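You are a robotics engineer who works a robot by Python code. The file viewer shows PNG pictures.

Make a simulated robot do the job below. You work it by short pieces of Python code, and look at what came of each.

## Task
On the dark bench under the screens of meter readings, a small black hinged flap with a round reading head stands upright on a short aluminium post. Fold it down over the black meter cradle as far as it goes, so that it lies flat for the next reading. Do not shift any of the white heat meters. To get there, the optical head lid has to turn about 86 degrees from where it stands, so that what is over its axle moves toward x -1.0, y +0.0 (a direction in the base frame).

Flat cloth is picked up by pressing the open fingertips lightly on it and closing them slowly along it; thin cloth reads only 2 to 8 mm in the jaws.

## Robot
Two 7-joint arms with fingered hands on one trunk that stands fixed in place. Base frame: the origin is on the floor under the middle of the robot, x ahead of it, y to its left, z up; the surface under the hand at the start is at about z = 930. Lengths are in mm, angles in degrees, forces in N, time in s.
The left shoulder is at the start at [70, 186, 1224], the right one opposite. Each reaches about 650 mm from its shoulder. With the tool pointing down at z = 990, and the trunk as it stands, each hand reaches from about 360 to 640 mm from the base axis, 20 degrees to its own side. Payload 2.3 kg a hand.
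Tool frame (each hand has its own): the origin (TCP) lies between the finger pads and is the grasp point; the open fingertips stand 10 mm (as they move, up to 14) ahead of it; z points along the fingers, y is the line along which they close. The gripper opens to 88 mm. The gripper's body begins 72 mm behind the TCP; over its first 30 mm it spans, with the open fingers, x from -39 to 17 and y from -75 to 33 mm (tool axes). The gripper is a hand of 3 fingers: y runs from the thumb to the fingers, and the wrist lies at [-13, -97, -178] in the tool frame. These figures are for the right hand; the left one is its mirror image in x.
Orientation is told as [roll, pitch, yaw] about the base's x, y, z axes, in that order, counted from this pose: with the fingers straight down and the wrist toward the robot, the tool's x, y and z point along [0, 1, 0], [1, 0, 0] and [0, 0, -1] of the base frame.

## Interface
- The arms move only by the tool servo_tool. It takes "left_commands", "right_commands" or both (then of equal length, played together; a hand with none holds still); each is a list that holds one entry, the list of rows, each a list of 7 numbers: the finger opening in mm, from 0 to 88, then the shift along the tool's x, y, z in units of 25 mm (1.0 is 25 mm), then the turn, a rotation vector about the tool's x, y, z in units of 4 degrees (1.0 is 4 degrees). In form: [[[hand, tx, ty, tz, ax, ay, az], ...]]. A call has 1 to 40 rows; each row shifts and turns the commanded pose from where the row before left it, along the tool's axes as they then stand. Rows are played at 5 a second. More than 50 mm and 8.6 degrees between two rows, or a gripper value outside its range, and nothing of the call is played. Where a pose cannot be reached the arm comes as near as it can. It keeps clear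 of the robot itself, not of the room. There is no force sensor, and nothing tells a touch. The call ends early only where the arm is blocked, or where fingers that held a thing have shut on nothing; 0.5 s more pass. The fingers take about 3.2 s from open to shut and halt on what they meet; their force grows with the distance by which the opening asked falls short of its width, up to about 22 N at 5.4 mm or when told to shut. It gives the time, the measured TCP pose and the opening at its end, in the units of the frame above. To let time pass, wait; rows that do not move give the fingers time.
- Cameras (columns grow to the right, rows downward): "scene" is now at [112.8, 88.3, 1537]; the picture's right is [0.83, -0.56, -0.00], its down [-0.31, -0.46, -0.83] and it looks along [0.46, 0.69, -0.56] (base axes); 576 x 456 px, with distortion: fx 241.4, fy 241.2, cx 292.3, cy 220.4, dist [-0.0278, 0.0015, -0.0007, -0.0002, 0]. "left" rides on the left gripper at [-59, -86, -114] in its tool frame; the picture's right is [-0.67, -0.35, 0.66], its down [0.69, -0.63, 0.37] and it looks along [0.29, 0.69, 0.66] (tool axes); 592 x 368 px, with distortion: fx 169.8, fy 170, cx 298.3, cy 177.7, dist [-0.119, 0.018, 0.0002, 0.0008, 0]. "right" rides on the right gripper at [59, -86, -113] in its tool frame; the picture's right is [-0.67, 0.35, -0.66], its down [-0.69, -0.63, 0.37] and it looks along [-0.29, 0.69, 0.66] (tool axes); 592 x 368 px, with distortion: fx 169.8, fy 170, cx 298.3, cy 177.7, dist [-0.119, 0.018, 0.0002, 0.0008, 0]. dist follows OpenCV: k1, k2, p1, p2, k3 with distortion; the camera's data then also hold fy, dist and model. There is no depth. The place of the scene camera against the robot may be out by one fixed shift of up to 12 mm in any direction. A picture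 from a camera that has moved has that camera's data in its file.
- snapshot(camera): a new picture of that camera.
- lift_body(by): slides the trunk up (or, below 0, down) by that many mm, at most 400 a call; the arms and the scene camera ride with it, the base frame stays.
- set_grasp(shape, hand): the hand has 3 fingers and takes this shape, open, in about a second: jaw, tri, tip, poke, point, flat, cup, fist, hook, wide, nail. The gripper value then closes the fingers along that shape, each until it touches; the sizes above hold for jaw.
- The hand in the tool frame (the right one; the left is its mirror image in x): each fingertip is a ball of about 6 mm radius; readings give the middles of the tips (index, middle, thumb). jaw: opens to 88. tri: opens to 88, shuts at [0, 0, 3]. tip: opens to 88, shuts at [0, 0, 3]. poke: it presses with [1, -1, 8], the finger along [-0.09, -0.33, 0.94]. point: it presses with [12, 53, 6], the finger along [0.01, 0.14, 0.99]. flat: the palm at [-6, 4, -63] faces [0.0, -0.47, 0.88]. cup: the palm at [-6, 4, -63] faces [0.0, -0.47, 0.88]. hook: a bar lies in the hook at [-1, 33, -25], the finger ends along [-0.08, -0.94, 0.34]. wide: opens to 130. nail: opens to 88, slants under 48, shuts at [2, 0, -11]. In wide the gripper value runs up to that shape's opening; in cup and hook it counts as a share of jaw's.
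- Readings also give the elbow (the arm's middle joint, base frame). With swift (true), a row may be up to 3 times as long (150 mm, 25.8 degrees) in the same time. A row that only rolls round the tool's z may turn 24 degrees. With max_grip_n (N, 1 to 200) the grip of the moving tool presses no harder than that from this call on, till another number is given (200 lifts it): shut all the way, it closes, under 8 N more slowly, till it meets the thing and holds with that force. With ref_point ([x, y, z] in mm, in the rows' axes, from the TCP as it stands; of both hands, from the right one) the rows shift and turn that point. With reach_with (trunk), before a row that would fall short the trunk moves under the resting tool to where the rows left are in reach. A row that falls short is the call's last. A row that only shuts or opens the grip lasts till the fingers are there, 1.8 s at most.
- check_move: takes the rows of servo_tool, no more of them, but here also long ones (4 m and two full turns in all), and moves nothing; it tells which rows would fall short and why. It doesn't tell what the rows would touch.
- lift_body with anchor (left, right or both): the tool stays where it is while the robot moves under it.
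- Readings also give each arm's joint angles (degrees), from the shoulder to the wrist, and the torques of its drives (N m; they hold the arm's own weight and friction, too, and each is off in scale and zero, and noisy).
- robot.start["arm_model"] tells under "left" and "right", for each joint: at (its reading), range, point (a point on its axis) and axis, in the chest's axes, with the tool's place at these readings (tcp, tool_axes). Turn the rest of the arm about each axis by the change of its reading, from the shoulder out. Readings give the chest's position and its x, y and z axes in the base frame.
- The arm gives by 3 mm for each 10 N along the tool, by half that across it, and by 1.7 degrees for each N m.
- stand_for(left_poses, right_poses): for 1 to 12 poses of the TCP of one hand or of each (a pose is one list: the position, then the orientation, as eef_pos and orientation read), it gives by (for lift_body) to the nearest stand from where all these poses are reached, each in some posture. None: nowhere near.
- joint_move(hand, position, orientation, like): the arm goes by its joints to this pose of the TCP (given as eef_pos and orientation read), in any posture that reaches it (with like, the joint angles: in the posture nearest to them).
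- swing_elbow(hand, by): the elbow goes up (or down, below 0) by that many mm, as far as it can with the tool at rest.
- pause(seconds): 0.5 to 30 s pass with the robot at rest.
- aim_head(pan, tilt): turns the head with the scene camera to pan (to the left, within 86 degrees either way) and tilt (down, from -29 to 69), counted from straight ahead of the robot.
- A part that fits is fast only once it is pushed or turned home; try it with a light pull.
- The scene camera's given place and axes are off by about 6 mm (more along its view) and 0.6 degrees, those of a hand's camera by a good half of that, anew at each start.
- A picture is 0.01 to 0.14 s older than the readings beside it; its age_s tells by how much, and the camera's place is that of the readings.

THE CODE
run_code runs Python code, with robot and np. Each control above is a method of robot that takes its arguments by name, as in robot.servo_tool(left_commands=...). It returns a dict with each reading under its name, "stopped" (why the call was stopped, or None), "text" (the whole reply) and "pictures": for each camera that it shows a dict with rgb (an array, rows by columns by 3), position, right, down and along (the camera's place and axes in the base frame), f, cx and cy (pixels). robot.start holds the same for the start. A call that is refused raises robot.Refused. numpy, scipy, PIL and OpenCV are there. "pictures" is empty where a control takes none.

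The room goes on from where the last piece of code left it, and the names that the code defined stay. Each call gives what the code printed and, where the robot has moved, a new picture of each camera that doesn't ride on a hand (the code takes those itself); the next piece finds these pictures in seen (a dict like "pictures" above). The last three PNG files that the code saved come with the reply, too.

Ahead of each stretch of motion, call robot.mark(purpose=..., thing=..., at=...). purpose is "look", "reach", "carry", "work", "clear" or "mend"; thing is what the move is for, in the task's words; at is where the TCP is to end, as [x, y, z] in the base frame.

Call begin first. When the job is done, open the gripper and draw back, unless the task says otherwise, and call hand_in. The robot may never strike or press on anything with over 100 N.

Request:
begin()

```text
The code runs in /workdir/runs/start0.
clock: 0.0
left_eef_pos: [302.3, 334.2, 1293.0]
left_orientation: [-0.1, 0.1, -0.1]
left_grip_width: 87.4
left_shape: jaw
left_fingertips: [[-4.9, 49.5, 1.5], [9.5, 49.7, 2.8], [-0.8, -49.9, 0.9]]
left_joint angles: [154.3, -17.3, -87.4, 98.2, -116.5, 91.8, 99.2]
left_joint torques: [3.51, -1.08, -1.01, -1.66, 0.29, 0.06, 0.03]
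left_elbow: [168.1, 140.5, 1425.2]
right_eef_pos: [354.2, 9.0, 1314.2]
right_orientation: [-0.1, 0.1, 0.0]
right_grip_width: 87.8
right_shape: jaw
right_fingertips: [[5.8, 49.2, 1.3], [-9.2, 49.9, 2.6], [0.2, -49.3, 1.2]]
right_joint angles: [170.2, -0.2, 52.8, 77.4, -37.2, -73.4, 54.3]
right_joint torques: [3.18, 2.05, 0.43, -2.65, -0.26, 0.24, 0.01]
right_elbow: [124.0, -167.6, 1445.2]
trunk travel left (down, up): [-782.0, 58.0]
chest position: [4.0, 2.2, 1223.9]
chest axes: [[1.0, 0.0, -0.0031], [0.0, 1.0, -0.0016], [0.0031, 0.0016, 1.0]]
head pan, tilt: [56.0, 33.6]
at 0 s; pictures: scene
```

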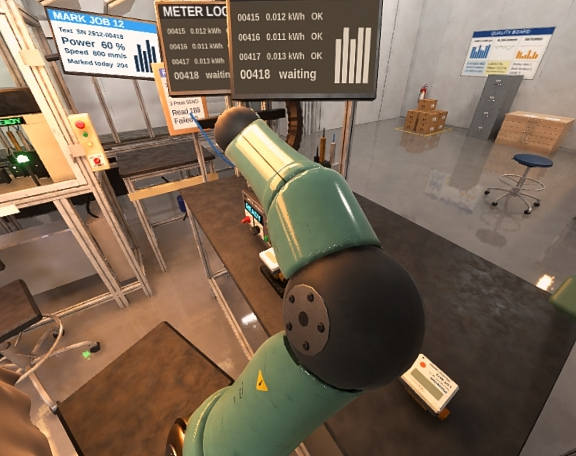

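```python
from PIL import Image
import cv2, json
def save(p, name, scale=2):
    im = Image.fromarray(p['rgb'])
    im = im.resize((im.width*scale, im.height*scale), Image.LANCZOS)
    im.save(name)
P0={}
for c in ['scene','left','right']:
    r = robot.snapshot(camera=c)
    p = r['pictures'][c]
    P0[c]=p
    print(c, {k:v for k,v in p.items() if k!='rgb'})
    save(p, f'{c}0.png')
print(robot.start.keys())
print(robot.start['arm_model'])
```

```text
scene {'position': array([ 112.8,   88.3, 1537. ]), 'right': array([ 0.8286, -0.5598, -0.0017]), 'down': array([-0.3124, -0.4599, -0.8312]), 'along': array([ 0.4646,  0.6893, -0.556 ]), 'f': 241.4, 'cx': 292.3, 'cy': 220.4, 'fy': 241.2, 'dist': array([-0.0278,  0.0015, -0.0007, -0.0002,  0.    ]), 'model': 'radial', 'age_s': 0.026}
left {'position': array([ 216.3,  275.4, 1407.5]), 'right': array([-0.3484, -0.6694, -0.6563]), 'down': array([-0.6288,  0.6861, -0.366 ]), 'along': array([ 0.6952,  0.2851, -0.6599]), 'f': 169.8, 'cx': 298.3, 'cy': 177.7, 'fy': 170.0, 'dist': array([-0.119 ,  0.018 ,  0.0002,  0.0008,  0.    ]), 'model': 'radial', 'age_s': 0.018}
right {'position': array([ 269.1,   67. , 1428.6]), 'right': array([ 0.3494, -0.6696,  0.6555]), 'down': array([-0.6291, -0.686 , -0.3655]), 'along': array([ 0.6944, -0.2847, -0.661 ]), 'f': 169.8, 'cx': 298.3, 'cy': 177.7, 'fy': 170.0, 'dist': array([-0.119 ,  0.018 ,  0.0002,  0.0008,  0.    ]), 'model': 'radial', 'age_s': 0.044}
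dict_keys(['stopped', 'text', 'clock', 'left_eef_pos', 'left_orientation', 'left_grip_width', 'left_shape', 'left_fingertips', 'left_joint angles', 'left_joint torques', 'left_elbow', 'right_eef_pos', 'right_orientation', 'right_grip_width', 'right_shape', 'right_fingertips', 'right_joint angles', 'right_joint torques', 'right_elbow', 'trunk travel left (down, up)', 'chest position', 'chest axes', 'head pan, tilt', 'pictures', 'arm_model'])
{'left': {'at': [154.35, -17.3, -87.44, 98.22, -116.51, 91.85, 99.21], 'range': [[-66.0, 170.0], [-23.0, 147.0], [-147.0, 147.0], [2.0, 144.0], [-164.0, 164.0], [-115.0, 115.0], [-172.0, 172.0]], 'point': [[66.3, 130.3, 0.1], [66.3, 184.0, 0.2], [94.4, 163.5, 59.3], [164.1, 137.7, 203.1], [181.3, 200.6, 232.0], [196.7, 342.3, 249.9], [230.1, 342.4, 206.1]], 'axis': [[0.0, -1.0, -0.0016], [-0.9028, -0.0007, 0.4301], [-0.4107, 0.2987, -0.8615], [-0.8962, 0.042, 0.4418], [-0.1076, -0.9864, -0.1246], [-0.7853, 0.1612, -0.5978], [-0.6059, -0.0017, 0.7955]], 'slides': [False, False, False, False, False, False, False], 'tcp': [294.5, 330.0, 72.5], 'tool_axes': [[-0.0001, 1.0, 0.0021], [1.0, 0.0001, 0.0052], [0.0052, 0.0021, -1.0]]}, 'right': {'at': [170.16, -0.24, 52.76, 77.44, -37.21, -73.39, 54.27], 'range': [[-66.0, 170.0], [-23.0, 147.0], [-147.0, 147.0], [2.0, 144.0], [-164.0, 164.0], [-115.0, 115.0], [-172.0, 172.0]], 'point': [[66.3, -134.1, -0.3], [66.3, -187.8, -0.4], [77.8, -187.7, 67.3], [118.4, -168.9, 222.8], [161.0, -120.2, 253.1], [249.7, -8.5, 269.4], [283.1, -8.4, 225.6]], 'axis': [[0.0, -1.0, -0.0016], [0.9858, 0.0003, -0.1678], [0.1678, 0.0027, 0.9858], [-0.7853, 0.6049, 0.132], [0.6182, 0.7778, 0.1133], [0.6461, -0.5849, 0.4903], [0.6057, 0.002, -0.7957]], 'slides': [False, False, False, False, False, False, False], 'tcp':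 [347.5, 4.6, 92.1], 'tool_axes': [[-0.0002, 1.0, 0.0023], [1.0, 0.0002, 0.0048], [0.0048, 0.0023, -1.0]]}}
at 0 s; pictures: scene0.png, left0.png, right0.png
```

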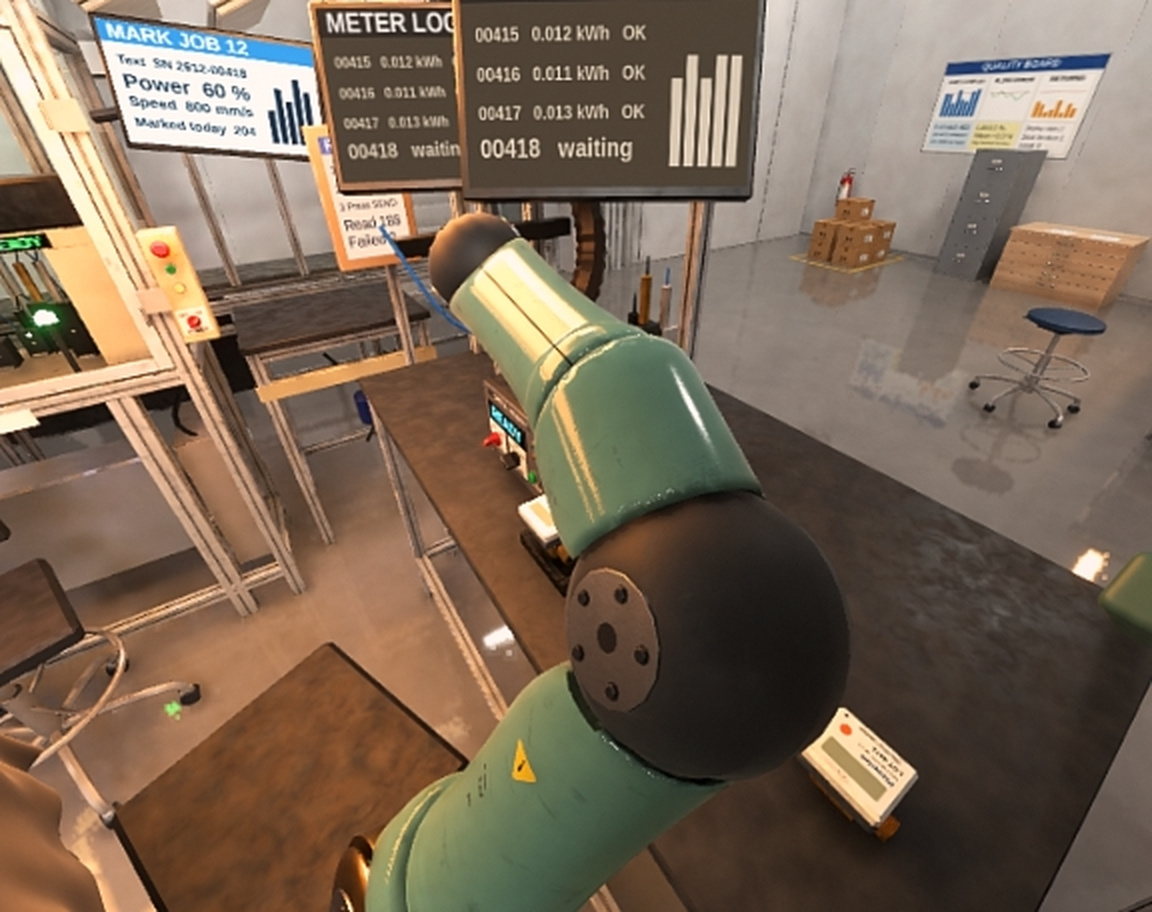

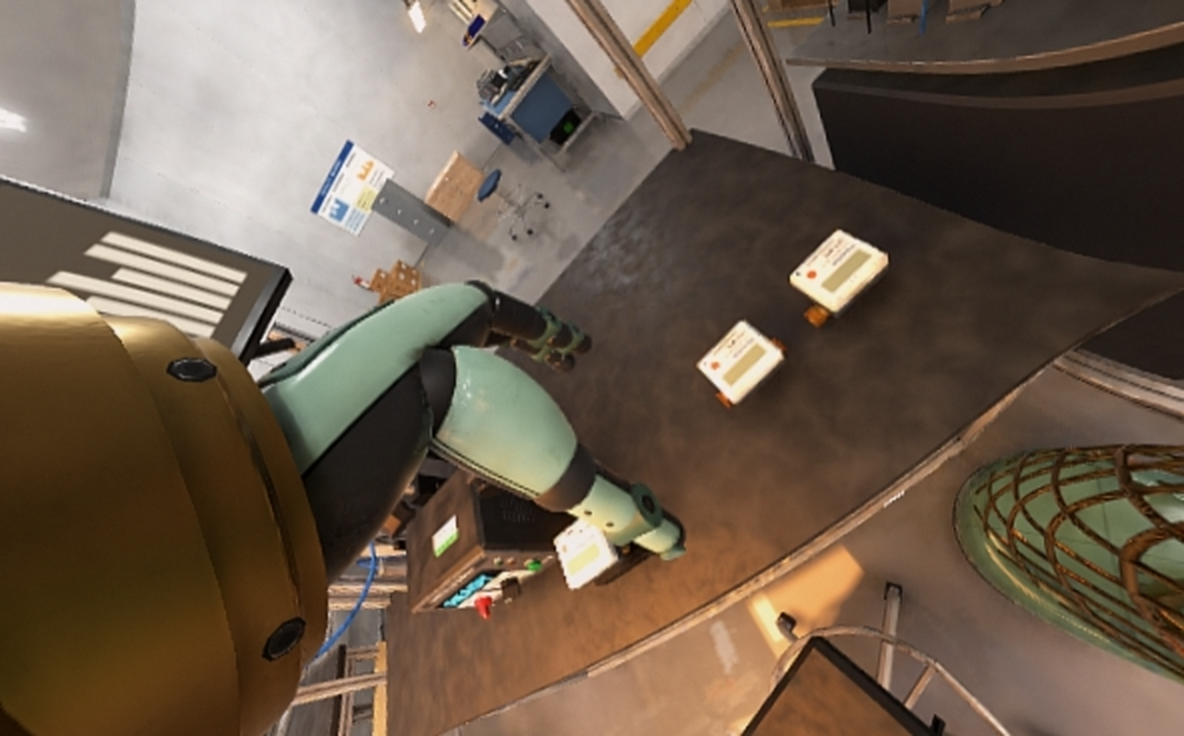

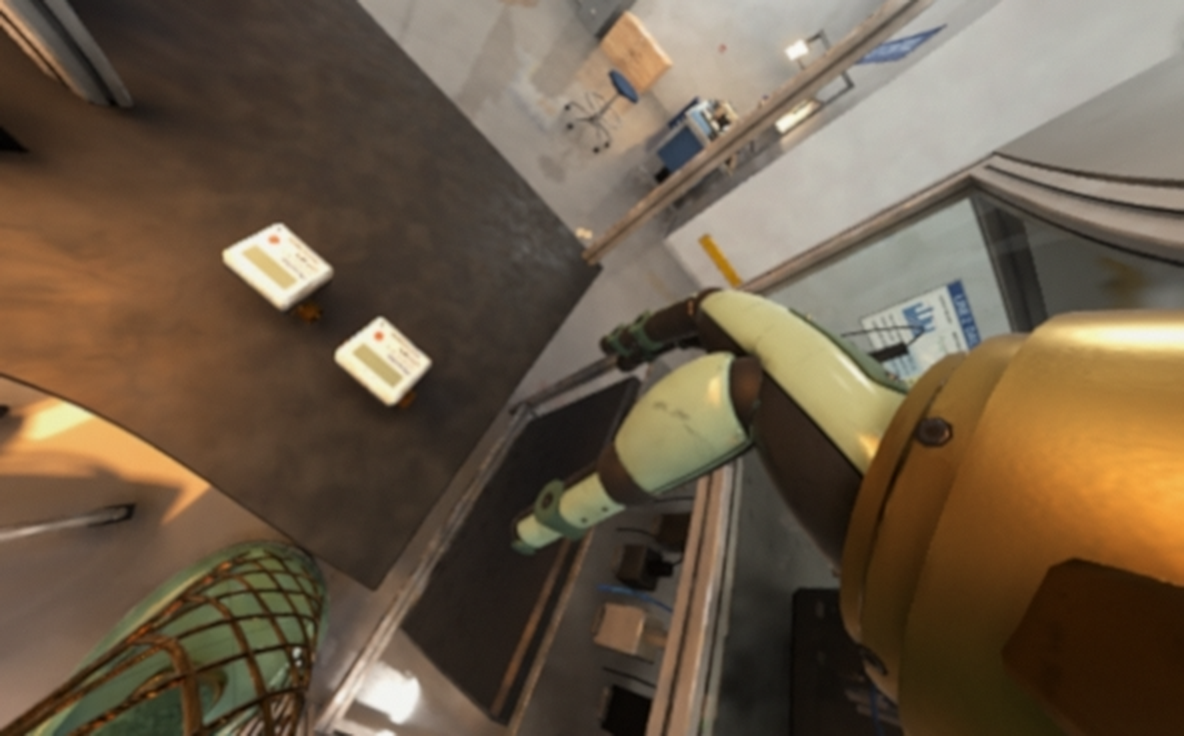

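```python
from scipy.spatial.transform import Rotation as Rot
def K(p): return np.array([[p['f'],0,p['cx']],[0,p['fy'],p['cy']],[0,0,1.]])
def Rc(p): return np.array([p['right'],p['down'],p['along']]).T
def ray(p,u,v):
    xy = cv2.undistortPointsIter(np.array([[[u,v]]],float),K(p),np.array(p['dist'],float),None,None,(cv2.TERM_CRITERIA_COUNT|cv2.TERM_CRITERIA_EPS,200,1e-10))[0,0]
    d = Rc(p)@np.array([xy[0],xy[1],1.]); return np.array(p['position'],float), d/np.linalg.norm(d)
def onz(p,u,v,z):
    o,d=ray(p,u,v); return o+d*(z-o[2])/d[2]
def proj(p,X):
    X=np.atleast_2d(np.array(X,float)); Xc=(X-p['position'])@Rc(p)
    uv,_=cv2.projectPoints(Xc,np.zeros(3),np.zeros(3),K(p),np.array(p['dist'],float)); return uv[:,0]
def tri(obs):
    A=np.zeros((3,3));b=np.zeros(3);rs=[]
    for p,u,v in obs:
        o,d=ray(p,u,v);M=np.eye(3)-np.outer(d,d);A+=M;b+=M@o;rs.append((o,M))
    X=np.linalg.solve(A,b); return X,[round(float(np.linalg.norm(M@(X-o))),1) for o,M in rs]
def crop(p,box,name,s=8,gamma=1.0):
    a=p['rgb'].astype(float)/255
    a=(a**gamma*255).astype(np.uint8)
    im=Image.fromarray(a).crop(box); im=im.resize((im.width*s,im.height*s),Image.BICUBIC); im.save(name)
np.set_printoptions(precision=1,suppress=True)
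crop(P0['scene'],(220,170,340,310),'a.png',7,0.7)
crop(P0['left'],(190,200,370,330),'b.png',6,0.7)
print(tri([(P0['left'],406,137),(P0['right'],189.5,168),(P0['scene'],423,364.5)]))
print(tri([(P0['left'],358,183),(P0['right'],137,120)]))
print(tri([(P0['left'],286,294),(P0['scene'],259.5,255)]))
for uv in [(180,190),(270,335),(355,192),(550,297)]: print(uv,onz(P0['scene'],*uv,930))
```

```text
(array([ 458.4,  142.4, 1022.5]), [5.1, 4.4, 9.2])
(array([ 454.6,  304.9, 1017. ]), [0.6, 0.6])
(array([ 315.2,  566.3, 1088.9]), [10.5, 10.5])
(180, 190) [ 269.8 1450.2  930. ]
(270, 335) [264.3 420.  930. ]
(355, 192) [1062.4  879.9  930. ]
(550, 297) [1045.3   28.4  930. ]
at 0 s; pictures: a.png, b.png
```

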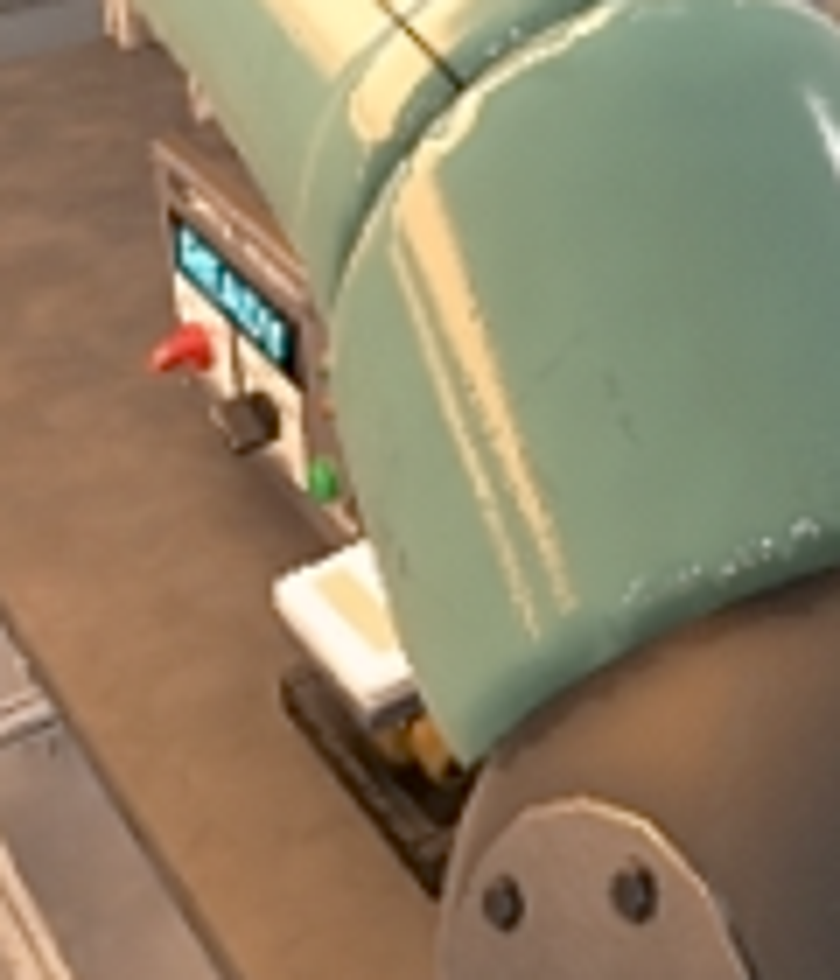

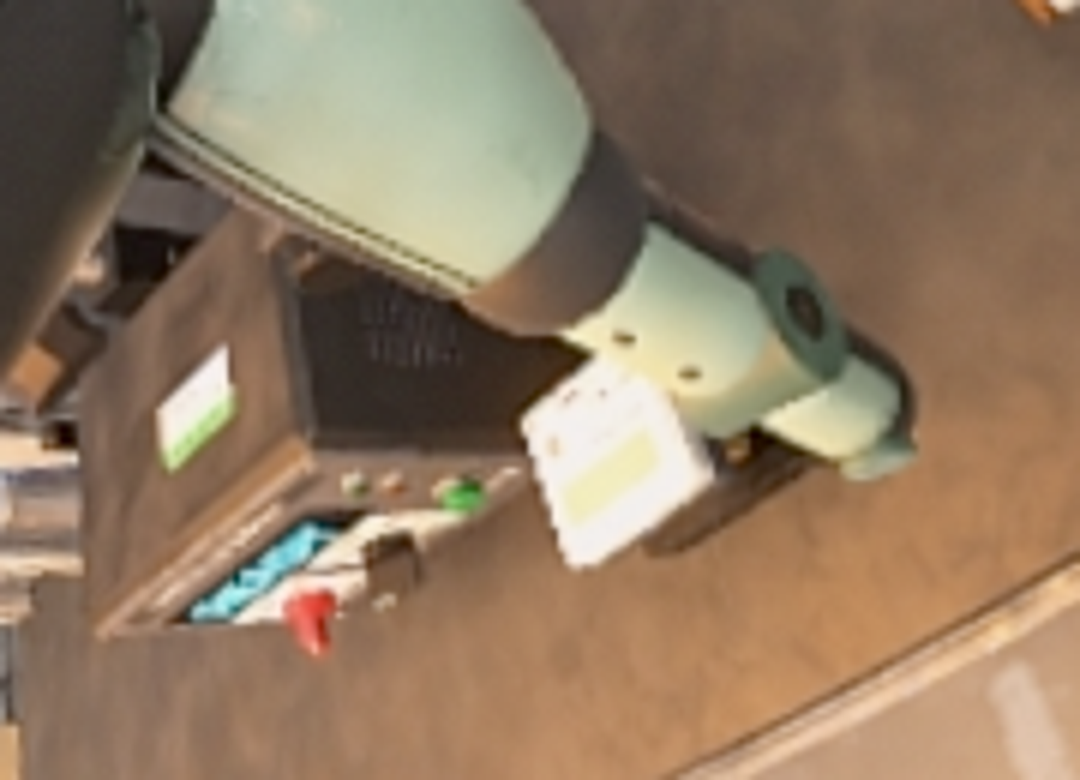

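```python
for z in (1020,1040,1060):
    print(z,[onz(P0['left'],*uv,z) for uv in [(285,294.7),(277.2,270),(309,278.3)]],[onz(P0['scene'],*uv,z) for uv in [(259.3,253.6),(272.9,270)]])
print('screen br',tri([(P0['left'],145,134),(P0['scene'],377,100)]))
print('box', onz(P0['left'],190+530/6,200+470/6,930), onz(P0['scene'],220+350/7,170+545/7,930))
AM=robot.start['arm_model']['left']
cp=np.array(robot.start['chest position']);ca=np.array(robot.start['chest axes']).T
def fk(q,cp=cp,ca=ca):
    R=np.eye(3);t=np.zeros(3);pts=[]
    for i in range(7):
        a=np.array(AM['axis'][i]);a=a/np.linalg.norm(a);p=np.array(AM['point'][i])
        pts.append(cp+ca@(R@p+t))
        Ri=Rot.from_rotvec(a*np.radians(q[i]-AM['at'][i])).as_matrix()
        t=R@(p-Ri@p)+t;R=R@Ri
    return cp+ca@(R@np.array(AM['tcp'])+t), ca@R@np.array(AM['tool_axes']).T, np.array(pts)
R0=np.array([[0,1,0],[1,0,0],[0,0,-1.]]).T
def Rori(o): return Rot.from_euler('xyz',o,degrees=True).as_matrix()@R0
def oriR(R): return Rot.from_matrix(R@R0.T).as_euler('xyz',degrees=True)
print(fk(AM['at']))
from scipy.optimize import least_squares
lo,hi=np.array(AM['range']).T
def ik(pos,R,q0,elz=None,w=0.02):
    def f(q):
        p,Rq,pts=fk(q)
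        e=[*(p-pos),*(Rot.from_matrix(Rq@R.T).as_rotvec()*300),*((q-q0)*w)]
        if elz is not None: e.append((pts[3][2]-elz)*0.1)
        return np.array(e)
    s=least_squares(f,np.clip(q0,lo+1,hi-1),bounds=(lo,hi));p,Rq,pts=fk(s.x)
    return s.x,np.linalg.norm(f(s.x)[:6]),pts
rng=np.random.default_rng(0)
for pos,o in [([380,540,1230],[0,0,30]),([380,540,1230],[0,-30,30]),([450,580,1120],[0,-20,30]),([350,580,1060],[0,-20,30])]:
    print(pos,o)
    for elz in (1400,1300,1200,1100):
        q,e,pts=ik(np.array(pos),Rori(o),np.array(AM['at']),elz,0.003)
        print('  ',q,round(e,1),pts[3],pts[5])
```

```text
1020 [array([ 333.8,  649.7, 1020. ]), array([ 407.5,  651.7, 1020. ]), array([ 334.6,  552.9, 1020. ])] [array([ 350.5,  630.1, 1020. ]), array([ 350. ,  543.1, 1020. ])]
1040 [array([ 327.7,  630.4, 1040. ]), array([ 397.6,  632.3, 1040. ]), array([ 328.5,  538.6, 1040. ])] [array([ 341.3,  609.2, 1040. ]), array([ 340.8,  525.5, 1040. ])]
1060 [array([ 321.6,  611.1, 1060. ]), array([ 387.7,  612.8, 1060. ]), array([ 322.4,  524.3, 1060. ])] [array([ 332.1,  588.2, 1060. ]), array([ 331.6,  507.9, 1060. ])]
screen br (array([ 723.2,  581. , 1449.3]), [10.0, 10.0])
box [423.  745.3 930. ] [441.6 730.9 930. ]
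(array([ 298.7,  332.3, 1295. ]), array([[-0.,  1.,  0.],
       [ 1.,  0.,  0.],
       [ 0.,  0., -1.]]), array([[  70.3,  132.5, 1223.6],
       [  70.3,  186.2, 1223.6],
       [  98.6,  165.8, 1282.6],
       [ 168.7,  140.2, 1426.3],
       [ 186. ,  203.2, 1455. ],
       [ 201.5,  344.9, 1472.6],
       [ 234.7,  344.9, 1428.7]]))
[380, 540, 1230] [0, 0, 30]
   [ 151.3   34.6  -46.3   43.  -162.5   60.1  150.5] 0.5 [ 170.2  329.8 1372.8] [ 289.4  502.1 1407.7]
   [ 110.2   33.8 -130.7   42.4  -52.5   95.1  139.6] 0.0 [ 234.2  328.1 1300.1] [ 289.8  502.6 1407.9]
   [ 103.    39.2 -147.    44.2  -31.3  101.1  145.3] 1.6 [ 231.   340.5 1280.7] [ 288.9  501.4 1406.6]
   [ 101.7   39.  -147.    46.1  -30.4  101.9  145.1] 3.4 [ 232.8  339.9 1277.1] [ 288.   500.1 1405.1]
[380, 540, 1230] [0, -30, 30]
   [146.3  14.3 -73.7  92.8 -70.5  50.6  78.4] 0.0 [ 195.6  264.2 1400. ] [ 224.   464.6 1335.6]
   [ 109.1   13.4 -103.6   92.8  -43.5   83.6  101.1] 0.0 [ 273.8  261.2 1300. ] [ 224.   464.6 1335.6]
   [  79.1   26.9 -126.2   92.8  -11.8   99.6  130.7] 0.0 [ 265.   306.3 1200.1] [ 224.   464.6 1335.6]
   [  46.1   52.5 -142.6   93.    28.4   93.8  168.7] 0.6 [ 175.5  376.2 1147.9] [ 223.8  464.3 1335.1]
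[450, 580, 1120] [0, -20, 30]
   [ 136.2   43.2  -35.6   57.3 -115.4   21.8  103.7] 1.0 [ 192.8  352.6 1324.4] [ 311.6  514.1 1254.2]
   [117.3  30.6 -63.2  56.6 -74.6  43.  100.9] 0.0 [ 240.7  320.4 1300. ] [ 312.1  515.  1254. ]
   [  80.2   29.3 -112.4   56.6  -23.2   69.7  128.1] 0.0 [ 258.1  316.9 1200.1] [ 312.1  515.1 1254. ]
   [  56.5   44.8 -147.    57.3   15.7   71.7  155.7] 0.9 [ 209.1  356.3 1155.2] [ 311.6  514.3 1253.4]
[350, 580, 1060] [0, -20, 30]
   [150.7  48.5 -53.2  83.6 -74.3  31.3  49.7] 0.6 [ 149.7  369.9 1336.9] [ 212.1  514.5 1194.4]
   [118.5  34.1 -66.   83.4 -54.8  58.8  67.9] 0.0 [ 230.9  331.9 1300. ] [ 212.1  515.  1194. ]
   [ 83.4  26.5 -86.7  83.4 -27.5  81.2  94.6] 0.0 [ 263.3  309.  1200. ] [ 212.1  515.  1194. ]
   [  45.3   31.6 -110.    83.4    9.    87.2  130.5] 0.0 [ 206.3  324.6 1100.2] [ 212.1  515.1 1194. ]
at 0 s; pictures: none, as the robot has not moved
```

```python
robot.mark(purpose="reach", thing="optical head lid (hinged flap)", at=[302,334,1293])
r=robot.set_grasp(shape='poke',hand='left')
print(r['text'])
P1={c:robot.snapshot(camera=c)['pictures'][c] for c in ['left']}
save(P1['left'],'l1.png')
crop(P1['left'],(190,170,370,330),'b.png',6,0.7)
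```

```text
clock: 1.6
left_eef_pos: [302.5, 333.9, 1292.8]
left_orientation: [-0.1, 0.1, -0.1]
left_grip_width: 0.0
left_shape: poke
left_fingertips: [[-1.5, 6.7, 3.6], [7.2, -3.5, -37.4], [-9.8, 2.8, -32.0]]
left_joint angles: [154.3, -17.3, -87.4, 98.2, -116.5, 91.9, 99.3]
left_joint torques: [3.52, -0.92, -1.05, -1.85, 0.26, 0.02, 0.03]
left_elbow: [168.1, 140.5, 1425.2]
right_eef_pos: [354.0, 9.1, 1314.4]
right_orientation: [-0.2, 0.1, 0.0]
right_grip_width: 88.0
right_shape: jaw
right_fingertips: [[5.8, 49.2, 1.3], [-9.2, 49.9, 2.6], [0.2, -49.3, 1.2]]
right_joint angles: [170.1, -0.3, 52.8, 77.2, -37.2, -73.6, 54.2]
right_joint torques: [3.03, 2.07, 0.33, -2.7, -0.28, 0.24, 0.02]
right_elbow: [123.9, -167.1, 1446.3]
trunk travel left (down, up): [-782.0, 58.0]
chest position: [3.9, 2.2, 1223.9]
chest axes: [[1.0, 0.0, -0.003], [0.0, 1.0, -0.0016], [0.003, 0.0016, 1.0]]
head pan, tilt: [56.0, 33.6]
at 2 s; pictures: scene, l1.png, b.png
```

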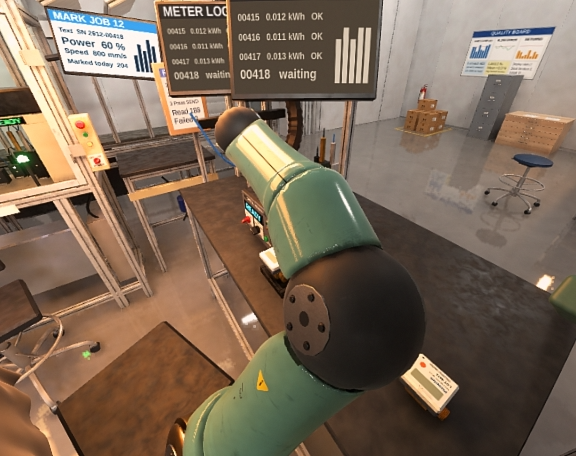

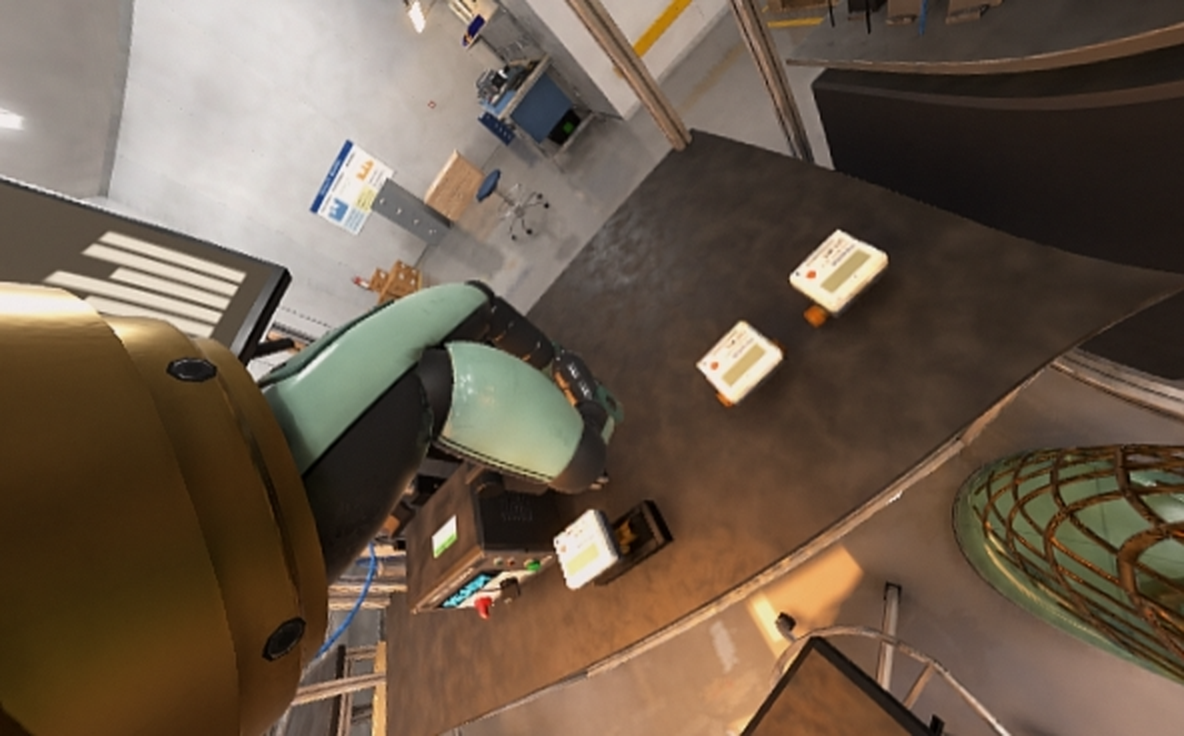

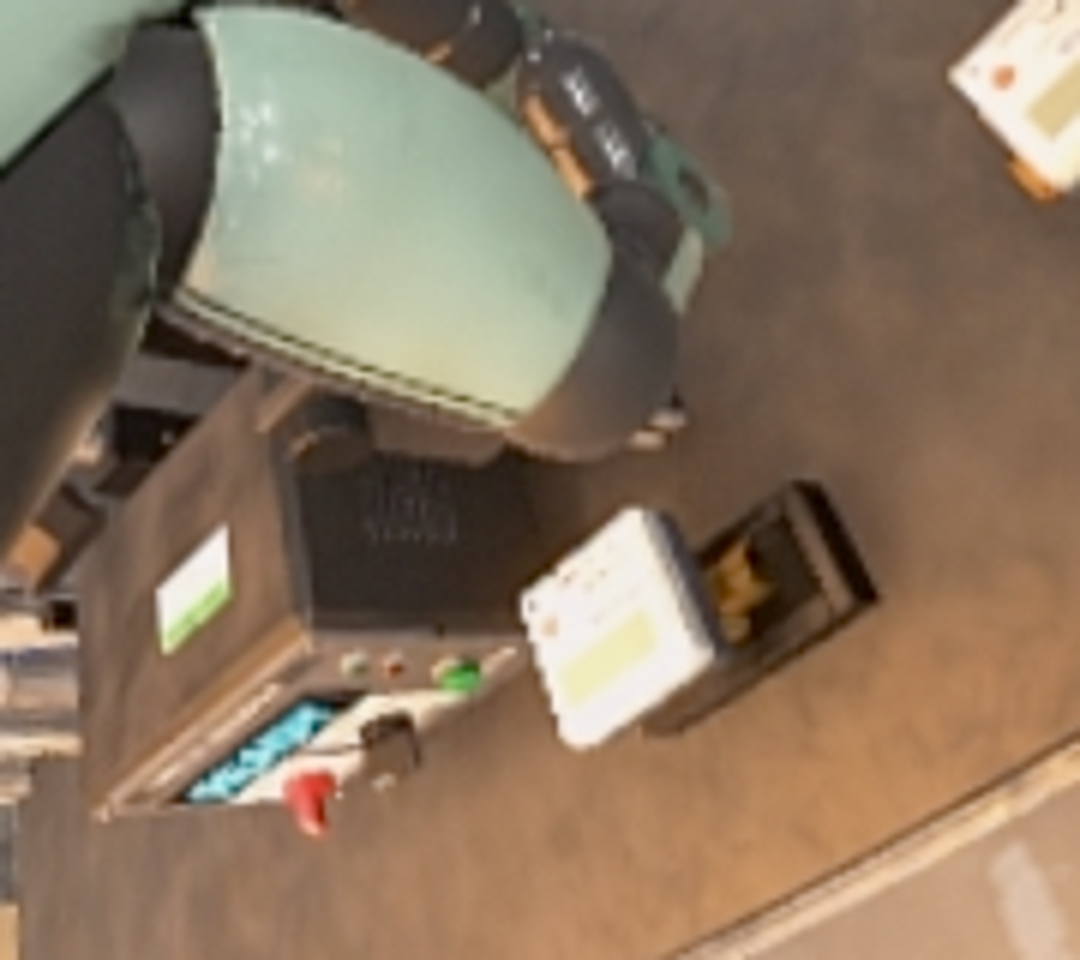

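```python
def onplane(p,u,v,ax,val):
    o,d=ray(p,u,v); return o+d*(val-o[ax])/d[ax]
p=P1['left']
c=lambda a,b:(190+a/6-.5,170+b/6-.5)
print('post foot',onz(p,*c(683,420),930),onz(p,*c(655,447),930))
print('cradle',[onz(p,*c(*ab),930) for ab in [(880,598),(820,483),(660,738)]])
for y in (570,590,610):
    print(y,'head',onplane(p,*c(330,440),1,y),'low',onplane(p,*c(495,460),1,y+25),'top',onplane(p,*c(262,425),1,y+25))
for yaw in (20,40,60,80):
  for pit in (-10,-25,-40):
    out=[]
    for pos in ([480,580,1200],[490,580,1140],[350,580,1060]):
        q,e,pts=ik(np.array(pos),Rori([0,pit,yaw]),np.array([70,30,-100,60,0,60,100.]),1170,0.003)
        out.append((np.round(q).astype(int).tolist(),round(e,1)))
    print(yaw,pit,out)
```

```text
post foot [481.  578.1 930. ] [479.  603.5 930. ]
cradle [array([338.8, 515.9, 930. ]), array([402.1, 516.7, 930. ]), array([341.3, 671.6, 930. ])]
570 head [ 429.8  570.  1182.3] low [ 449.7  595.  1071.2] top [ 450.   595.  1194.9]
590 head [ 444.3  590.  1167. ] low [ 464.3  615.  1050.1] top [ 464.6  615.  1181.6]
610 head [ 458.7  610.  1151.8] low [ 478.9  635.  1029.1] top [ 479.2  635.  1168.3]
20 -10 [([106, 45, -145, 14, -21, 69, 143], np.float64(32.8)), ([95, 46, -146, 14, -12, 63, 142], np.float64(27.3)), ([70, 37, -104, 66, -18, 92, 111], np.float64(0.0))]
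20 -25 [([93, 47, -147, 27, 3, 66, 137], np.float64(3.2)), ([78, 47, -147, 30, 15, 60, 136], np.float64(1.6)), ([73, 33, -89, 77, -12, 92, 94], np.float64(0.0))]
20 -40 [([62, 48, -147, 54, 35, 62, 141], np.float64(0.1)), ([69, 34, -116, 52, 13, 62, 116], np.float64(0.0)), ([74, 33, -75, 80, -2, 94, 80], np.float64(0.0))]
40 -10 [([105, 40, -147, 15, -36, 64, 167], np.float64(18.2)), ([108, 44, -22, 8, -164, 47, 172], np.float64(12.6)), ([73, 25, -102, 80, -31, 80, 122], np.float64(0.0))]
40 -25 [([80, 36, -147, 50, -13, 67, 161], np.float64(0.8)), ([67, 36, -147, 52, -5, 61, 165], np.float64(0.0)), ([75, 18, -89, 93, -17, 76, 103], np.float64(0.0))]
40 -40 [([71, 23, -128, 71, -9, 58, 144], np.float64(0.0)), ([74, 16, -108, 69, -10, 48, 124], np.float64(0.0)), ([77, 17, -76, 99, 3, 77, 84], np.float64(0.0))]
60 -10 [([106, 21, -104, 41, -86, 57, 172], np.float64(32.9)), ([99, 21, -96, 43, -87, 49, 172], np.float64(29.2)), ([74, 16, -103, 85, -44, 67, 141], np.float64(0.0))]
60 -25 [([94, 16, -115, 51, -70, 49, 172], np.float64(3.8)), ([88, 15, -105, 52, -71, 39, 172], np.float64(2.7)), ([76, 7, -91, 98, -26, 54, 120], np.float64(0.0))]
60 -40 [([73, 14, -130, 69, -45, 45, 172], np.float64(0.1)), ([74, 8, -112, 66, -49, 29, 164], np.float64(0.0)), ([78, 3, -78, 104, 5, 48, 91], np.float64(0.0))]
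80 -10 [([104, 9, -100, 65, -89, 51, 172], np.float64(87.5)), ([106, 34, -11, 10, -34, -58, 54], np.float64(29.7)), ([74, 11, -106, 80, -65, 59, 172], np.float64(0.0))]
80 -25 [([106, 32, -9, 3, -48, -59, 57], np.float64(6.3)), ([98, 32, -5, 5, -53, -55, 65], np.float64(5.4)), ([76, 0, -94, 92, -58, 34, 159], np.float64(0.0))]
80 -40 [([77, 19, -147, 46, 101, -55, 42], np.float64(0.5)), ([70, 20, -147, 40, 98, -51, 55], np.float64(0.0)), ([77, -5, -81, 97, -7, 14, 109], np.float64(0.0))]
at 2 s; pictures: none, as the robot has not moved
```

```python
def Rpr(pit,yaw,roll):
    return (Rot.from_euler('x',roll,degrees=True)*Rot.from_euler('z',yaw,degrees=True)*Rot.from_euler('y',pit,degrees=True)).as_matrix()@R0
for roll in (0,20,35):
 for yaw in (10,25,40):
  for pit in (-15,-25):
    out=[]
    R=Rpr(pit,yaw,roll)
    for pos in ([490,585,1210],[490,585,1165],[360,585,1060]):
        q,e,pts=ik(np.array(pos),R,np.array([70,30,-100,60,0,60,100.]),1190,0.003)
        out.append((np.round(q).astype(int).tolist(),round(float(e),1)))
    print(roll,yaw,pit,oriR(R),out)
```

```text
0 10 -15 [  0. -15.  10.] [([107, 47, -137, 13, -19, 69, 131], 45.0), ([101, 48, -126, 13, -24, 65, 127], 36.7), ([76, 44, -97, 52, -20, 90, 98], 0.0)]
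0 10 -25 [ -0. -25.  10.] [([103, 51, -147, 14, 3, 65, 126], 26.4), ([93, 52, -147, 14, 12, 62, 123], 19.7), ([78, 43, -85, 59, -19, 91, 88], 0.0)]
0 25 -15 [ -0. -15.  25.] [([106, 45, -146, 14, -21, 63, 148], 26.3), ([98, 46, -147, 14, -13, 60, 146], 17.4), ([79, 32, -94, 71, -27, 83, 103], 0.0)]
0 25 -25 [ -0. -25.  25.] [([98, 45, -147, 21, -7, 60, 143], 4.5), ([83, 45, -147, 31, 6, 60, 142], 1.2), ([80, 30, -85, 78, -20, 84, 91], 0.0)]
0 40 -15 [ -0. -15.  40.] [([105, 40, -147, 15, -35, 59, 167], 15.7), ([109, 44, -23, 6, -164, 46, 171], 6.9), ([80, 22, -93, 81, -32, 73, 112], 0.0)]
0 40 -25 [  0. -25.  40.] [([88, 37, -147, 39, -18, 62, 161], 1.1), ([75, 37, -147, 47, -9, 61, 163], 0.1), ([81, 19, -85, 90, -21, 71, 98], 0.0)]
20 10 -15 [ 20.7 -17.5   4.2] [([103, 44, -147, 16, -14, 61, 121], 10.9), ([92, 44, -147, 21, -4, 60, 120], 3.6), ([80, 28, -89, 78, -23, 85, 72], 0.0)]
20 10 -25 [ 22.2 -26.8   0.2] [([90, 45, -147, 31, 8, 64, 115], 1.8), ([75, 45, -147, 38, 20, 63, 116], 0.3), ([81, 31, -81, 79, -16, 89, 63], 0.0)]
20 25 -15 [ 19.6 -22.5  18.6] [([89, 37, -147, 38, -15, 62, 137], 1.2), ([75, 37, -147, 46, -6, 61, 139], 0.2), ([81, 19, -86, 90, -20, 74, 76], 0.0)]
20 25 -25 [ 21.4 -31.9  14.7] [([73, 38, -147, 55, 4, 62, 135], 0.0), ([77, 25, -119, 59, -11, 58, 113], 0.0), ([82, 22, -78, 91, -9, 79, 65], 0.0)]
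20 40 -15 [ 17.1 -27.1  33.8] [([82, 30, -147, 49, -27, 59, 156], 0.5), ([76, 24, -133, 54, -31, 54, 149], 0.0), ([82, 11, -83, 96, -17, 60, 82], 0.0)]
20 40 -25 [ 19.1 -36.6  30.1] [([76, 22, -131, 64, -23, 52, 139], 0.0), ([79, 14, -112, 67, -25, 43, 121], 0.0), ([83, 12, -75, 99, -1, 65, 67], 0.0)]
35 10 -15 [ 36.4 -18.   -0.7] [([84, 37, -147, 44, -5, 65, 114], 0.7), ([74, 34, -140, 51, -3, 63, 111], 0.0), ([81, 20, -83, 90, -17, 79, 52], 0.0)]
35 10 -25 [ 38.9 -25.9  -7.2] [([73, 40, -147, 53, 15, 64, 110], 0.1), ([77, 28, -119, 57, -2, 63, 89], 0.0), ([82, 26, -76, 88, -10, 87, 44], 0.0)]
35 25 -15 [ 35.5 -26.5  12. ] [([74, 29, -143, 59, -13, 59, 128], 0.0), ([78, 18, -118, 63, -23, 50, 108], 0.0), ([82, 13, -78, 97, -7, 69, 54], 0.0)]
35 25 -25 [ 39.1 -34.5   5. ] [([77, 20, -122, 67, -9, 55, 101], 0.0), ([79, 15, -105, 69, -8, 50, 84], 0.0), ([83, 18, -70, 96, 2, 79, 43], 0.0)]
35 40 -15 [ 32.3 -34.6  26. ] [([77, 17, -129, 64, -35, 45, 135], 0.0), ([79, 10, -111, 66, -34, 34, 118], 0.0), ([83, 7, -73, 101, 4, 56, 54], 0.0)]
35 40 -25 [ 36.8 -42.9  18.7] [([79, 10, -113, 72, -16, 37, 104], 0.0), ([80, 7, -99, 73, -5, 32, 82], 0.0), ([84, 12, -64, 99, 17, 68, 41], 0.0)]
at 2 s; pictures: none, as the robot has not moved
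```

```python
Tc=np.array([-59,-86,-114.])
Rt0=Rori(r['left_orientation']); Rcam_tool=Rt0.T@Rc(P1['left']); Tc=Rt0.T@(P1['left']['position']-np.array(r['left_eef_pos']))
def camat(pos,R):
    p=dict(P1['left']);p['position']=np.array(pos)+R@Tc;M=R@Rcam_tool;p['right'],p['down'],p['along']=M.T;return p
flap=np.array([[465,565,1045],[465,615,1045],[465,615,1180],[465,565,1180.]])
im=cv2.resize(P1['left']['rgb'],None,fx=2,fy=2)
cands=[([400,470,1255],[22,-25,18]),([420,520,1240],[22,-25,18]),([380,540,1240],[22,-25,18]),([485,585,1215],[22,-25,18]),([400,520,1240],[22,-35,0]),([360,480,1230],[22,-25,10])]
cols=[(255,0,0),(0,255,0),(0,0,255),(255,255,0),(255,0,255),(0,255,255)]
for (pos,o),cl in zip(cands,cols):
    uv=proj(camat(pos,Rori(o)),flap)*2
    cv2.polylines(im,[uv.astype(np.int32)],True,cl,2)
    q,e,pts=ik(np.array(pos),Rori(o),np.array([70,30,-100,60,0,60,100.]),1200,0.003)
    print(pos,o,q,round(e,1),pts[3],pts[5])
Image.fromarray(im).save('a.png')
im=cv2.resize(P0['scene']['rgb'],None,fx=2,fy=2)
cv2.polylines(im,[(proj(P0['scene'],flap)*2).astype(np.int32)],True,(255,255,255),2)
for (pos,o),cl in zip(cands,cols):
    q,e,pts=ik(np.array(pos),Rori(o),np.array([70,30,-100,60,0,60,100.]),1200,0.003)
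    cv2.polylines(im,[(proj(P0['scene'],np.vstack([pts[1:],pos]))*2).astype(np.int32)],False,cl,2)
Image.fromarray(im).save('b.png')
```

```text
[400, 470, 1255] [22, -25, 18] [  79.4   10.1 -139.8  105.5  -29.6  100.7  121.2] 0.0 [ 292.3  241.2 1200. ] [ 265.3  368.5 1367.8]
[420, 520, 1240] [22, -25, 18] [  79.2   17.7 -135.4   90.8  -23.3   90.5  122.4] 0.0 [ 282.7  271.1 1200. ] [ 285.3  418.5 1352.8]
[380, 540, 1240] [22, -25, 18] [  78.9   23.7 -133.    94.4  -19.    96.9  117.7] 0.0 [ 272.3  293.5 1200. ] [ 245.3  438.5 1352.8]
[485, 585, 1215] [22, -25, 18] [  82.9   35.3 -147.    47.8  -11.5   64.1  136.1] 0.4 [ 250.8  328.7 1220.8] [ 350.   483.3 1327.5]
[400, 520, 1240] [22, -35, 0] [  79.7   24.4 -122.2   94.2   -0.9  103.   106.4] 0.0 [ 269.6  298.6 1200. ] [ 223.3  465.1 1323.4]
[360, 480, 1230] [22, -25, 10] [  80.    14.2 -128.9  113.   -22.1  111.4  105.5] 0.0 [ 286.9  259.8 1200. ] [ 212.4  398.3 1342.8]
at 2 s; pictures: a.png, b.png
```

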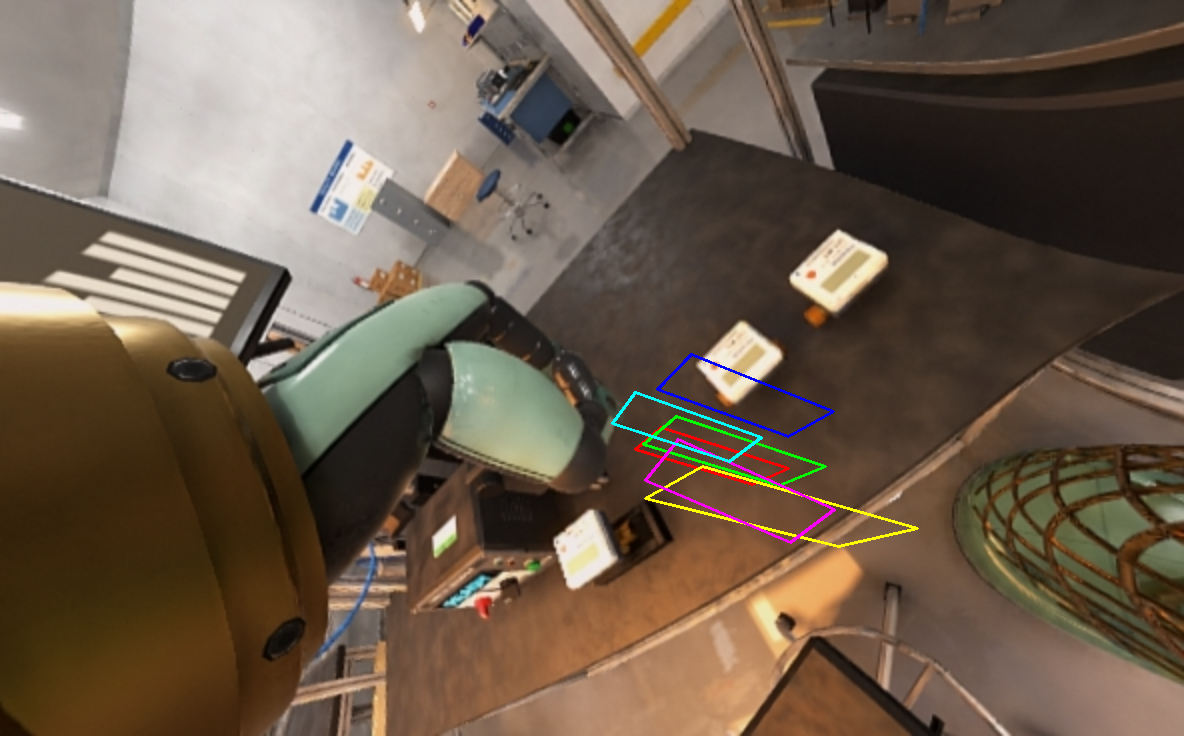

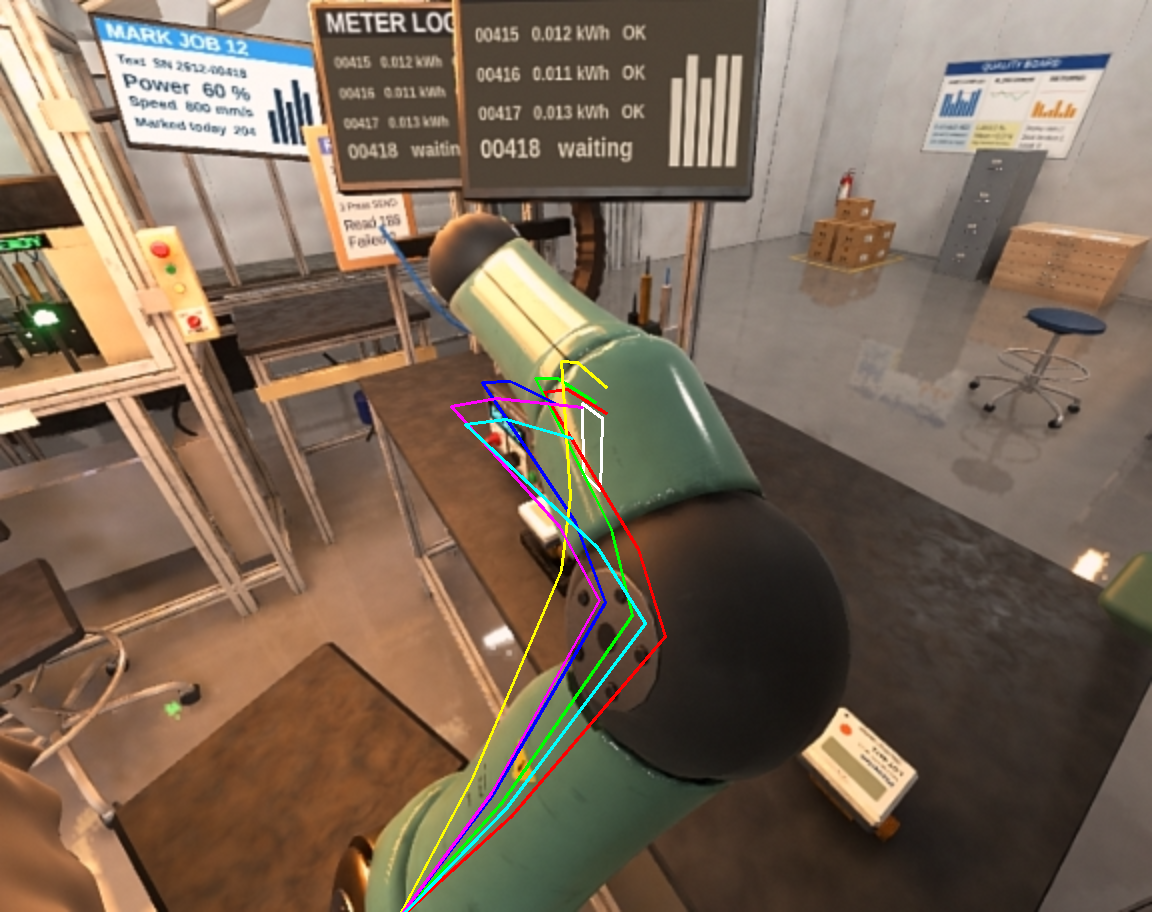

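```python
def rows_from(p0,Rs0,poses,g=0):
    rows=[];p=np.array(p0,float);R=Rs0
    for pn,Rn in poses:
        t=R.T@(np.array(pn)-p)/25;a=np.degrees(Rot.from_matrix(R.T@Rn).as_rotvec())/4
        rows.append([float(g),*map(float,t),*map(float,a)]);p=np.array(pn,float);R=Rn
    return rows
def line(p0,Ra,p1,Rb,n,ease=True):
    rv=Rot.from_matrix(Ra.T@Rb).as_rotvec();out=[]
    for i in range(1,n+1):
        s=i/n
        if ease: s=0.5*s+0.5*(1-np.cos(np.pi*s))/2
        out.append((np.array(p0)*(1-s)+np.array(p1)*s,Ra@Rot.from_rotvec(rv*s).as_matrix()))
    return out
cur_p=np.array(r['left_eef_pos']);cur_R=Rori(r['left_orientation'])
RW=Rori([22,-25,18])
A=line(cur_p,cur_R,[400,505,1250],RW,10)
B=line([400,505,1250],RW,[490,585,1205],RW,5)+line([490,585,1205],RW,[490,585,1160],RW,2)+line([490,585,1160],RW,[360,585,1060],RW,6)
c_=robot.check_move(left_commands=[rows_from(cur_p,cur_R,A+B)])
print(c_['text'])
```

```text
every row is in reach
left fingertips at the last pose, as now bent (base frame): [[365.0, 587.0, 1061.0], [343.0, 572.0, 1095.0], [356.0, 562.0, 1087.0]]
at 2 s; pictures: scene
```

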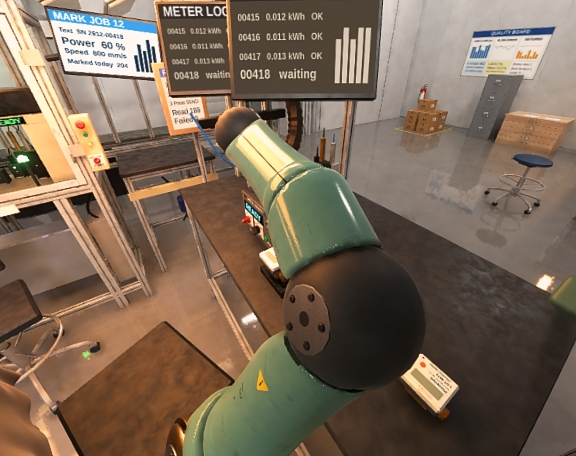

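```python
robot.mark(purpose="reach", thing="optical head lid (hinged flap)", at=[400,505,1250])
r=robot.servo_tool(left_commands=[rows_from(cur_p,cur_R,A)])
print(r['text'])
P2={c:robot.snapshot(camera=c)['pictures'][c] for c in ['left','scene']}
save(P2['left'],'l1.png')
crop(P2['left'],(280,150,460,310),'b.png',6,0.7)
```

```text
clock: 4.7
left_eef_pos: [398.5, 505.6, 1252.0]
left_orientation: [22.1, -25.0, 17.9]
left_grip_width: 0.0
left_shape: poke
left_fingertips: [[-2.1, -0.2, 3.2], [6.7, -3.2, -39.0], [-4.5, -2.2, -34.2]]
left_joint angles: [137.6, -4.2, -79.5, 99.8, -69.3, 48.1, 74.8]
left_joint torques: [5.68, -2.72, -1.92, -1.39, 0.31, 0.08, 0.03]
left_elbow: [228.7, 190.6, 1393.0]
right_eef_pos: [354.3, 9.3, 1314.3]
right_orientation: [-0.2, 0.2, 0.0]
right_grip_width: 88.0
right_shape: jaw
right_fingertips: [[5.8, 49.2, 1.3], [-9.2, 49.9, 2.6], [0.2, -49.3, 1.2]]
right_joint angles: [170.3, -0.1, 52.8, 77.5, -37.2, -73.5, 54.2]
right_joint torques: [3.72, 2.64, 0.44, -2.35, -0.28, 0.27, 0.03]
right_elbow: [121.2, -166.5, 1445.5]
left joints allow a turn about the tool's z of: [70.0, -40.0]
trunk travel left (down, up): [-782.0, 58.0]
chest position: [5.7, 3.5, 1224.1]
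chest axes: [[1.0, 0.0, -0.0037], [0.0, 1.0, -0.0023], [0.0037, 0.0023, 1.0]]
head pan, tilt: [56.0, 33.6]
at 5 s; pictures: scene, l1.png, b.png
```

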